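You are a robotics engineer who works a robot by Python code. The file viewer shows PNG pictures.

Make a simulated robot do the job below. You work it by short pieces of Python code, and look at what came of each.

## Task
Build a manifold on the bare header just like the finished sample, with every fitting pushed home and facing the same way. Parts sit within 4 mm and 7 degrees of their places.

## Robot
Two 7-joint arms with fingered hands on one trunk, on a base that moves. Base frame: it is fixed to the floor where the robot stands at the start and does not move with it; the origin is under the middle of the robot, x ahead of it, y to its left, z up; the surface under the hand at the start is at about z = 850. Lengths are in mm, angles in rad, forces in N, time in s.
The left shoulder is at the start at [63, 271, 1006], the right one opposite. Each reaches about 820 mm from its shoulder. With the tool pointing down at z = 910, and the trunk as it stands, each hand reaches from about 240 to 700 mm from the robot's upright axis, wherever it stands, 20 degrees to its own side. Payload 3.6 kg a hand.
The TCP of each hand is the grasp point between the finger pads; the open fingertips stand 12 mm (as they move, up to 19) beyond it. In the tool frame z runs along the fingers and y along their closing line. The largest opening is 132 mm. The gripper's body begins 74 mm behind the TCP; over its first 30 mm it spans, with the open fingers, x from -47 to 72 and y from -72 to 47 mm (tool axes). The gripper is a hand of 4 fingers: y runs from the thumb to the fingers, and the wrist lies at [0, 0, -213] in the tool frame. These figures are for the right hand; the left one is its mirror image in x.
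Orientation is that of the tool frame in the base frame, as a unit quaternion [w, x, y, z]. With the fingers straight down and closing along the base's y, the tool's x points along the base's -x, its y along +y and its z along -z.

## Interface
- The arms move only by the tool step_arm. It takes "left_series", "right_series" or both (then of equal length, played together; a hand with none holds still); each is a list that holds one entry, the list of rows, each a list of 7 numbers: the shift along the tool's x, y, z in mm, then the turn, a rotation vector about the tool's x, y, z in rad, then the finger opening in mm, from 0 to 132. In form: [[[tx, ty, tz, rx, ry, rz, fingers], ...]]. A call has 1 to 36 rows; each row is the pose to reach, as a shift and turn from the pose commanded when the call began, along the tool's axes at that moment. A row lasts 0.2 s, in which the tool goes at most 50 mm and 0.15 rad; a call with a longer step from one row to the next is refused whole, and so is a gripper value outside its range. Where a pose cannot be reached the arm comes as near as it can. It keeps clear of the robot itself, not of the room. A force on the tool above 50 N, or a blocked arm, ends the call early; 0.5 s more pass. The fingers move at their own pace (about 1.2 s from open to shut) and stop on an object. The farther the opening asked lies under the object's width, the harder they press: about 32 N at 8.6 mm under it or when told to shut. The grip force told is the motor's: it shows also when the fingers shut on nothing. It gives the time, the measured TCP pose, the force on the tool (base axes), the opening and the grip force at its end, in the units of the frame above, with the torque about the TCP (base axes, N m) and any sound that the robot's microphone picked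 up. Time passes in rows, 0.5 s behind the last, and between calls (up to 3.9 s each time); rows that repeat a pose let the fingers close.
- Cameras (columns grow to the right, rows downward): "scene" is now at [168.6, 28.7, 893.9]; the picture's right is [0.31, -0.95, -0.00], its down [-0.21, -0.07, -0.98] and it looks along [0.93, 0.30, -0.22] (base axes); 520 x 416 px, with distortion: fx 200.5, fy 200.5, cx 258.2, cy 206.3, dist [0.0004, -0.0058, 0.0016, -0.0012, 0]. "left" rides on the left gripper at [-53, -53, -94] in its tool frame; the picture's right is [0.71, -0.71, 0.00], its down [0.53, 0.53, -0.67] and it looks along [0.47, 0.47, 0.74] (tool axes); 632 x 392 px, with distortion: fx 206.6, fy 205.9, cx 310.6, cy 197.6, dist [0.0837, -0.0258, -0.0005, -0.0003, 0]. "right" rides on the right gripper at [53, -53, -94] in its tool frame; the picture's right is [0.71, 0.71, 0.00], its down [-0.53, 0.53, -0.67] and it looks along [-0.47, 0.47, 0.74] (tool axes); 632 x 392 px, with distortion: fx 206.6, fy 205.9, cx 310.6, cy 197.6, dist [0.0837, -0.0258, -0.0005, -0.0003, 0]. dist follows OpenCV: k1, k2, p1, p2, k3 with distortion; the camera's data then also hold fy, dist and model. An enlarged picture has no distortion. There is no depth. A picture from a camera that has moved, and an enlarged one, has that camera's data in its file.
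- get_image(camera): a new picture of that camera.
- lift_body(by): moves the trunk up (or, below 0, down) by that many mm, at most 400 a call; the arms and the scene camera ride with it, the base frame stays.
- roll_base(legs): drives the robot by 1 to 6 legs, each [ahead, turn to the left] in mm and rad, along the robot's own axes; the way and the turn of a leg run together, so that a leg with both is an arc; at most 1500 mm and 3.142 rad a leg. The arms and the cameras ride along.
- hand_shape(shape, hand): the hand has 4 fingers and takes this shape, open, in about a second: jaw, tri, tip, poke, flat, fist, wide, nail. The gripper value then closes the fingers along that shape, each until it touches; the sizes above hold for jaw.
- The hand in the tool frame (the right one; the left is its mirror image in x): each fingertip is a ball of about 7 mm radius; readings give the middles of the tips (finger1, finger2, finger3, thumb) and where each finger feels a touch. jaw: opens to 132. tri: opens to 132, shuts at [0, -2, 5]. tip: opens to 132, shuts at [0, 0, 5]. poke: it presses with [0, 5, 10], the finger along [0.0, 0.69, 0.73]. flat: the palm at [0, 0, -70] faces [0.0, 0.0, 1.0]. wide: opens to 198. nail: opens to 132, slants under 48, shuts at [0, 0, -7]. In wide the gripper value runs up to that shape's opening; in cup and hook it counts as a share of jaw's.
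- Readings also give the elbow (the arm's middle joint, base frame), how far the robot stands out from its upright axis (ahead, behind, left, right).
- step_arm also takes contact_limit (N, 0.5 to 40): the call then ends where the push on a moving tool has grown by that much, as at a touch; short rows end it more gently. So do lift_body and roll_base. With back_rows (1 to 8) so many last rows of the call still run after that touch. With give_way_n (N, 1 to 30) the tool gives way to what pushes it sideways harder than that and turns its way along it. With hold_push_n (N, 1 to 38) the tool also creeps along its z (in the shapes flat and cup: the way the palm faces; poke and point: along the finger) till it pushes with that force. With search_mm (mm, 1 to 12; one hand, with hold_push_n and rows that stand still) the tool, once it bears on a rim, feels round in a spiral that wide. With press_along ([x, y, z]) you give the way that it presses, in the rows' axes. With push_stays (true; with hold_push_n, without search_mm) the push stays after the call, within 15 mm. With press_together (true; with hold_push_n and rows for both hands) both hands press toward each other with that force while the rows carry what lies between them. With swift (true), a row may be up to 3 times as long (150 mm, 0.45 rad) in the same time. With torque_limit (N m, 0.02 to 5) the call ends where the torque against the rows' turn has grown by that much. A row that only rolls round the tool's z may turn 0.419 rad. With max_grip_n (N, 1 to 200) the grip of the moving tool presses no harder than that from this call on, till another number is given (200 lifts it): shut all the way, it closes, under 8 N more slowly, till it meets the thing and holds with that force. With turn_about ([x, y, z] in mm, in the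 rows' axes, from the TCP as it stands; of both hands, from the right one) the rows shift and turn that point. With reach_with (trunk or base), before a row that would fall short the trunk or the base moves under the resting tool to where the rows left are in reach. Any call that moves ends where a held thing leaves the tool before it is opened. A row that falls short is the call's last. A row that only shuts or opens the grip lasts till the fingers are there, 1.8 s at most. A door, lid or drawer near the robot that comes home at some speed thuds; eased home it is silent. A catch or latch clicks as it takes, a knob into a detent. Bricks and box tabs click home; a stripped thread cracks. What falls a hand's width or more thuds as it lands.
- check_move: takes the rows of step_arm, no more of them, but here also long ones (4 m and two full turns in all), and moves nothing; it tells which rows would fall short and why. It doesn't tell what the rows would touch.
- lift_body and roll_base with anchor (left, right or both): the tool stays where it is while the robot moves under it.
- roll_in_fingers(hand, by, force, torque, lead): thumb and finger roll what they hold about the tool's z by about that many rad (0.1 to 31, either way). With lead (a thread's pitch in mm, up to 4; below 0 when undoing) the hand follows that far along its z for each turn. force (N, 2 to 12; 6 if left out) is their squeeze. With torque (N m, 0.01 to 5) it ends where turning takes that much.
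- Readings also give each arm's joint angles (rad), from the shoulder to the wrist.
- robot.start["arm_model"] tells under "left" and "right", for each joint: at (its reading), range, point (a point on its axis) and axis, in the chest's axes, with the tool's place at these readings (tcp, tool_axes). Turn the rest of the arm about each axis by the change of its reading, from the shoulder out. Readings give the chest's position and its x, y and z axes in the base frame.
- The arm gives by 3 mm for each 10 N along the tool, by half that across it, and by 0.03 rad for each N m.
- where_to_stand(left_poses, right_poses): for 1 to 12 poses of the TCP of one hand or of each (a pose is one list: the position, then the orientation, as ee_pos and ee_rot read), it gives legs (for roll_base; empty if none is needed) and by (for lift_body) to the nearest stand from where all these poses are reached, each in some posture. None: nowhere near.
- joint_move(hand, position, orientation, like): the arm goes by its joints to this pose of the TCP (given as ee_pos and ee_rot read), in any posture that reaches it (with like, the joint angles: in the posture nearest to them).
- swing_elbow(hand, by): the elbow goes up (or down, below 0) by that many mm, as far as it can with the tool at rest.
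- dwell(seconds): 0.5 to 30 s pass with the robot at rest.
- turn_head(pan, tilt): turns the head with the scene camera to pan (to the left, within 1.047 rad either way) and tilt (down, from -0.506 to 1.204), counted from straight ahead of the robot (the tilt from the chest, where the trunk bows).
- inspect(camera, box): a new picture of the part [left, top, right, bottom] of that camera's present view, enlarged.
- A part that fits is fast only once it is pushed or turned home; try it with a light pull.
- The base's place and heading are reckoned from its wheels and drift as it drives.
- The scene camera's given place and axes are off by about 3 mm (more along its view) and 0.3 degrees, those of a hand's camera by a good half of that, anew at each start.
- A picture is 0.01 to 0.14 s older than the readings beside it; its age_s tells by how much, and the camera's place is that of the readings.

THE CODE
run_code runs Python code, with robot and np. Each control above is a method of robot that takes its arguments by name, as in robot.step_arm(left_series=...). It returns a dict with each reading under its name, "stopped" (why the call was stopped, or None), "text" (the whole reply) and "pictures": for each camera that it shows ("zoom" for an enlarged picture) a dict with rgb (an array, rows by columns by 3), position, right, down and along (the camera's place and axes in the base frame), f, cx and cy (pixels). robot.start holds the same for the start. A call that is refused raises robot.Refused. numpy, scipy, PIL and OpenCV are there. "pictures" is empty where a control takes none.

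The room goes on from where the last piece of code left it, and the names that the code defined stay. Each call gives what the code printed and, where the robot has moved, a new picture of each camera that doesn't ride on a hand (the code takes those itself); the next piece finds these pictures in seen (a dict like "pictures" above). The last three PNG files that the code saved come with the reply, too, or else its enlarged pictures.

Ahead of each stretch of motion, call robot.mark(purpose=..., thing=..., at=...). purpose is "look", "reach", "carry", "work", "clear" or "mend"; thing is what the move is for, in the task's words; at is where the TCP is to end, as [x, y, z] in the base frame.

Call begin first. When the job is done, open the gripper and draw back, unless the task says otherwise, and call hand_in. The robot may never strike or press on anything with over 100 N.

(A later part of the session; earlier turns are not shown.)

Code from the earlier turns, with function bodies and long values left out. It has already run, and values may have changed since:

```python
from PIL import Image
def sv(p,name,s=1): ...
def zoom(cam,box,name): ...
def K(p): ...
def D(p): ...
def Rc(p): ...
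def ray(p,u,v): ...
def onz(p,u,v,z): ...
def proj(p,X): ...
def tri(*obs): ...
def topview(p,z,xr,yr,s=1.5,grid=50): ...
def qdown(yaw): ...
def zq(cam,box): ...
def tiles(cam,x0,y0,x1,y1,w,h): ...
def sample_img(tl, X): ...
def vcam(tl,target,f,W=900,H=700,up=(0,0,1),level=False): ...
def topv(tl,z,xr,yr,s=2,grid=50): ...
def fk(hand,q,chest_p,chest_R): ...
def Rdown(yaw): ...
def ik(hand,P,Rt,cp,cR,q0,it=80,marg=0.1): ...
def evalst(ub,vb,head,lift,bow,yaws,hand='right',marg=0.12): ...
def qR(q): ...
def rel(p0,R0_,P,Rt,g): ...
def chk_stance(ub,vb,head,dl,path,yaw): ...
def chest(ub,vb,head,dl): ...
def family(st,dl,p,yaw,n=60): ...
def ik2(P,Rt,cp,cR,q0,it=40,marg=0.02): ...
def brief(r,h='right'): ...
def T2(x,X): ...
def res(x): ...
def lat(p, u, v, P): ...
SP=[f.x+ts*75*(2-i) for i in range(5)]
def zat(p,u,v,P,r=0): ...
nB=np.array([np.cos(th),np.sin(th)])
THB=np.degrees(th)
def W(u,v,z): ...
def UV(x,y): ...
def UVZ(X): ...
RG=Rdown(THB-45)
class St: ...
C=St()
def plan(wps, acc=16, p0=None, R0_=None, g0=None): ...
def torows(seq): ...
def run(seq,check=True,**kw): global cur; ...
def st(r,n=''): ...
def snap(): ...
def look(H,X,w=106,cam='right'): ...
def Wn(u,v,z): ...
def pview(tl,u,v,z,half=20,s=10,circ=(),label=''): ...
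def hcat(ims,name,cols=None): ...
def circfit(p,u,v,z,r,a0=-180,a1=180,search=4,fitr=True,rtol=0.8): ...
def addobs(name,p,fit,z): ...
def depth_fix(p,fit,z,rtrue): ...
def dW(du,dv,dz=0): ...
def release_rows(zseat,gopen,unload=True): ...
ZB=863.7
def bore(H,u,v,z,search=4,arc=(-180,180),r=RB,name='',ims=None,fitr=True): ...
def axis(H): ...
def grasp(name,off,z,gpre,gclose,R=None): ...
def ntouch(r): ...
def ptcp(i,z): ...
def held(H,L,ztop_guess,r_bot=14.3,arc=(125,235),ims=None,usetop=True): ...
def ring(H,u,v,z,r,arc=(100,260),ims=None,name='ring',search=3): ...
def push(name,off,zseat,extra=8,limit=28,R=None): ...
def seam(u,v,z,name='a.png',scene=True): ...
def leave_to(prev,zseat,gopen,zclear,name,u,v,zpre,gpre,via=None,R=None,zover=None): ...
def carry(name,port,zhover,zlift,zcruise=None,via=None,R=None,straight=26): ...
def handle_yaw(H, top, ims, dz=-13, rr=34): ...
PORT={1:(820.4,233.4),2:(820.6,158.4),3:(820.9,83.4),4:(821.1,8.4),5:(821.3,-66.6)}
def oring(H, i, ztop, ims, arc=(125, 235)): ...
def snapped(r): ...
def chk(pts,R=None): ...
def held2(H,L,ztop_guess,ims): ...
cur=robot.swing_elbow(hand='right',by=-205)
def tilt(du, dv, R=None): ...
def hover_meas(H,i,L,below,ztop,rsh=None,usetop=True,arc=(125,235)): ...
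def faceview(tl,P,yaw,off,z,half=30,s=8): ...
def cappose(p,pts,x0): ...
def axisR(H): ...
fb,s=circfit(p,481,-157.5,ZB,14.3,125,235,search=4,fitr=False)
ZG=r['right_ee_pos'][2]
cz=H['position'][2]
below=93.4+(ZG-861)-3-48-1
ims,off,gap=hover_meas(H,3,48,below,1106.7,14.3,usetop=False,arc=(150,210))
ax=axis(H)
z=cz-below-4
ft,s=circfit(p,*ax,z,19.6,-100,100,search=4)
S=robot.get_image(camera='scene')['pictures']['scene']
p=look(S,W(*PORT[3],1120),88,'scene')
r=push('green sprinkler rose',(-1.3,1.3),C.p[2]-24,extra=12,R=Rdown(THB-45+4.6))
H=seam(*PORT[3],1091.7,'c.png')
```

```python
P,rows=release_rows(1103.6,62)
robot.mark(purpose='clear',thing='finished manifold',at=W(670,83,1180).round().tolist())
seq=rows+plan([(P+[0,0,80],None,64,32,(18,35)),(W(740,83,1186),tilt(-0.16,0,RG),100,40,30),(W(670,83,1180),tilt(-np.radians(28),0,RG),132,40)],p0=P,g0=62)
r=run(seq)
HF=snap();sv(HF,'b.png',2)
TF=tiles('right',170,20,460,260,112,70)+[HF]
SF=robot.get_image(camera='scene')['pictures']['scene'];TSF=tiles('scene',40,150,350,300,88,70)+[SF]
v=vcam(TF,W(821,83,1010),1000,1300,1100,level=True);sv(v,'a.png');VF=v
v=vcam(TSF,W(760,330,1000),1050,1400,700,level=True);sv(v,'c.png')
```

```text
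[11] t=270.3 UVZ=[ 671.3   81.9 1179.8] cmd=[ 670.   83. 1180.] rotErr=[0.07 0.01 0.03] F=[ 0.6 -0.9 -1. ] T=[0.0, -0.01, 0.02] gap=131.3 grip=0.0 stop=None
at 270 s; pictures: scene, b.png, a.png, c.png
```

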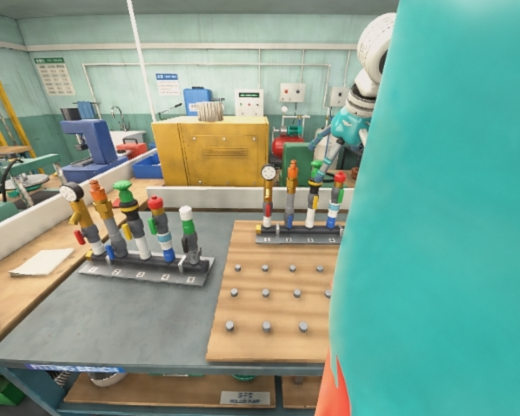

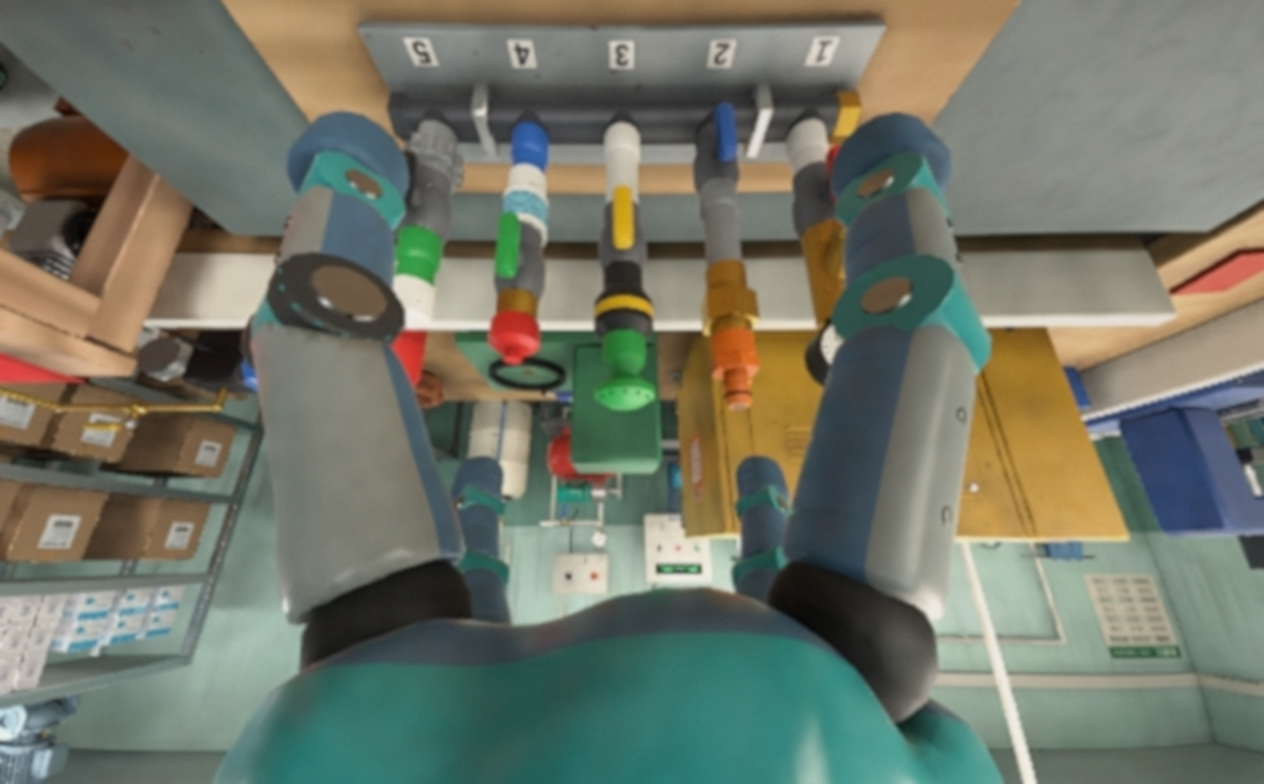

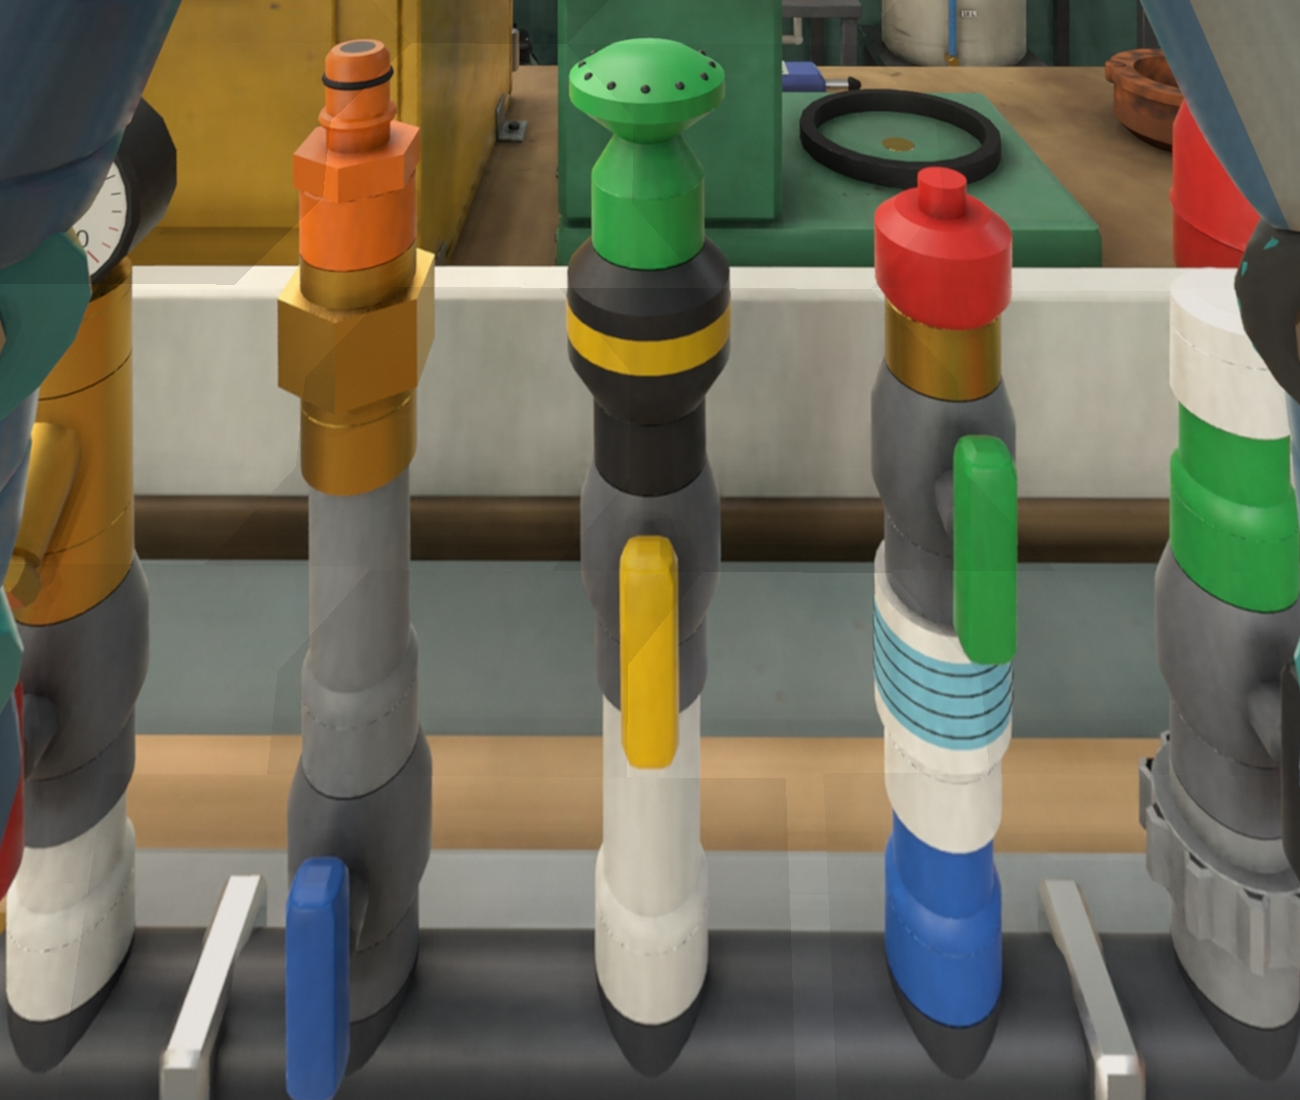

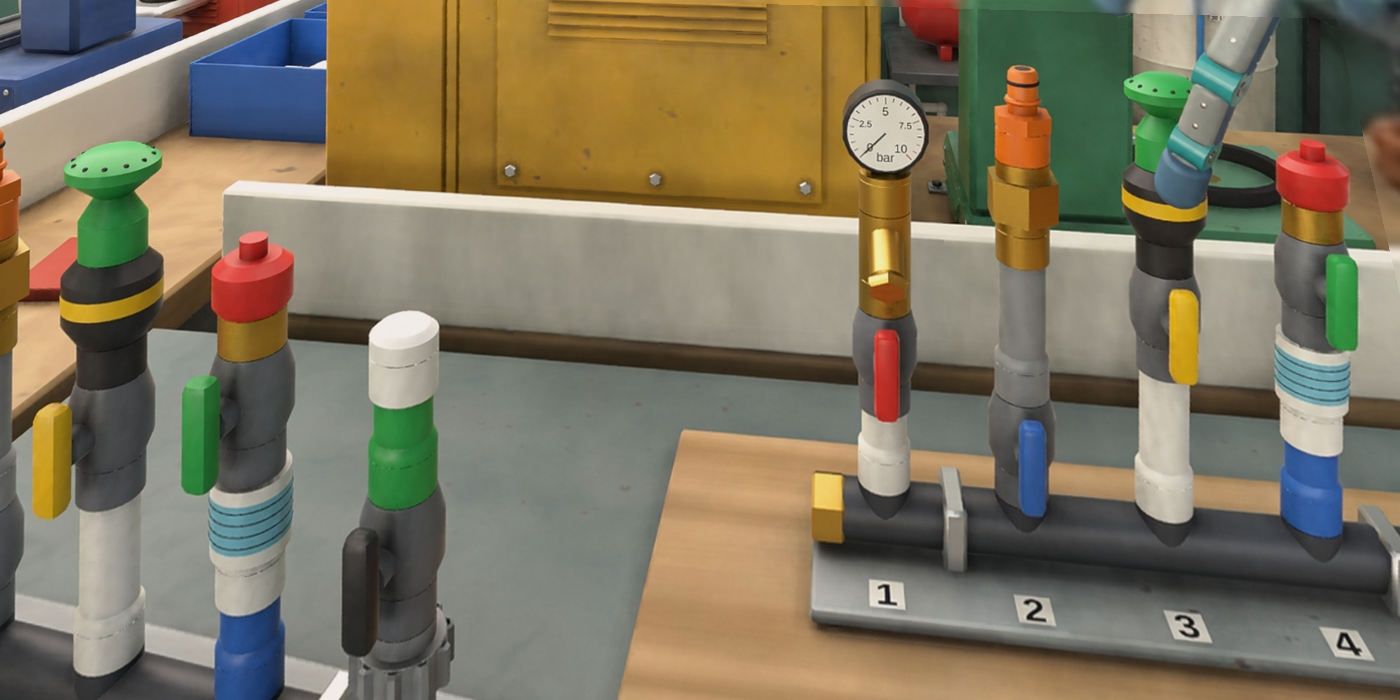

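```python
def zfront(u,v,i,r=14.3):
    o,d=ray(VF,u,v);dist=np.linalg.norm(W(*PORT[i],0)[:2]-o[:2])-r
    return o[2]+d[2]/np.linalg.norm(d[:2])*dist
seams={2:[(None),(338,797),(338,493),(338,268)],3:[(652,1024),None,(650,496),(648,268)],4:[(966,1026),(965,852),None,(965,398)]}
exp={2:[0,55,129,184],3:[0,74,129,184],4:[0,42,97,152]}
for i in seams: print(i,[(round(zfront(*s,i)-907.7,1),e) for s,e in zip(seams[i],exp[i]) if s])
for i,(ub,vb),(ut,vt) in [(2,(360,960),(358,50)),(3,(652,960),(647,75)),(4,(943,960),(942,175))]:
    a=lat(VF,ub,vb,W(*PORT[i],0))[0];b=lat(VF,ut,vt,W(*PORT[i],0))[0];print('stack',i,'top off the base axis, mm',round(b-a,1))
for nm,i,(hu,hv),(bu,bv) in [('blue',2,(318,900),(359,850)),('yellow',3,(649,600),(651,540)),('green',4,(985,500),(943,450))]:
    def vat(u,v,uu):
        o,d=ray(VF,u,v);t=(uu-UVZ(o)[0])/(d[:2]@nB);return UVZ(o+t*d)[1]
    print(nm,'handle angle',round(np.degrees(np.arctan2(vat(hu,hv,PORT[i][0]-34)-vat(bu,bv,PORT[i][0]),34)),1))
v=vcam(TSF,[*SP[2],990],1000,800,600,level=True);v2=vcam(TSF,W(*PORT[1],1040),3000,400,600,level=True)
hcat([Image.fromarray(v['rgb']),Image.fromarray(v2['rgb'])],'a.png');print([np.round(lat(v,*uv,SP[k])[0],1) for k,uv in []]);print(proj(v,[[*SP[k],1100] for k in range(5)]).round())
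```

```text
2 [(np.float64(54.6), 55), (np.float64(128.9), 129), (np.float64(183.9), 184)]
3 [(np.float64(-1.8), 0), (np.float64(127.6), 129), (np.float64(183.4), 184)]
4 [(np.float64(-0.3), 0), (np.float64(42.0), 42), (np.float64(152.6), 152)]
stack 2 top off the base axis, mm -0.5
stack 3 top off the base axis, mm -1.3
stack 4 top off the base axis, mm -0.2
blue handle angle -1.4
yellow handle angle 0.5
green handle angle 0.5
[]
[[234.  46.]
 [310.  72.]
 [400. 103.]
 [508. 140.]
 [640. 185.]]
at 270 s; pictures: a.png
```

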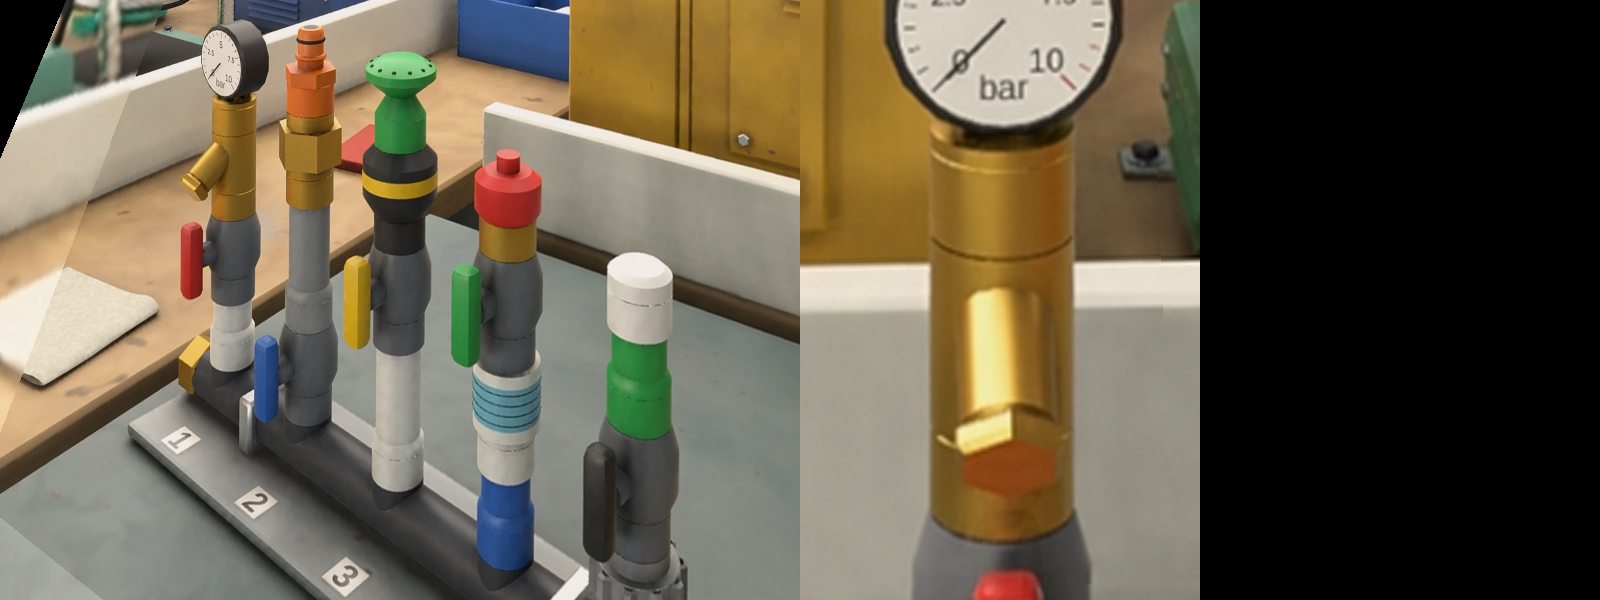

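Request:
hand_in()

```text
Handed in.
```

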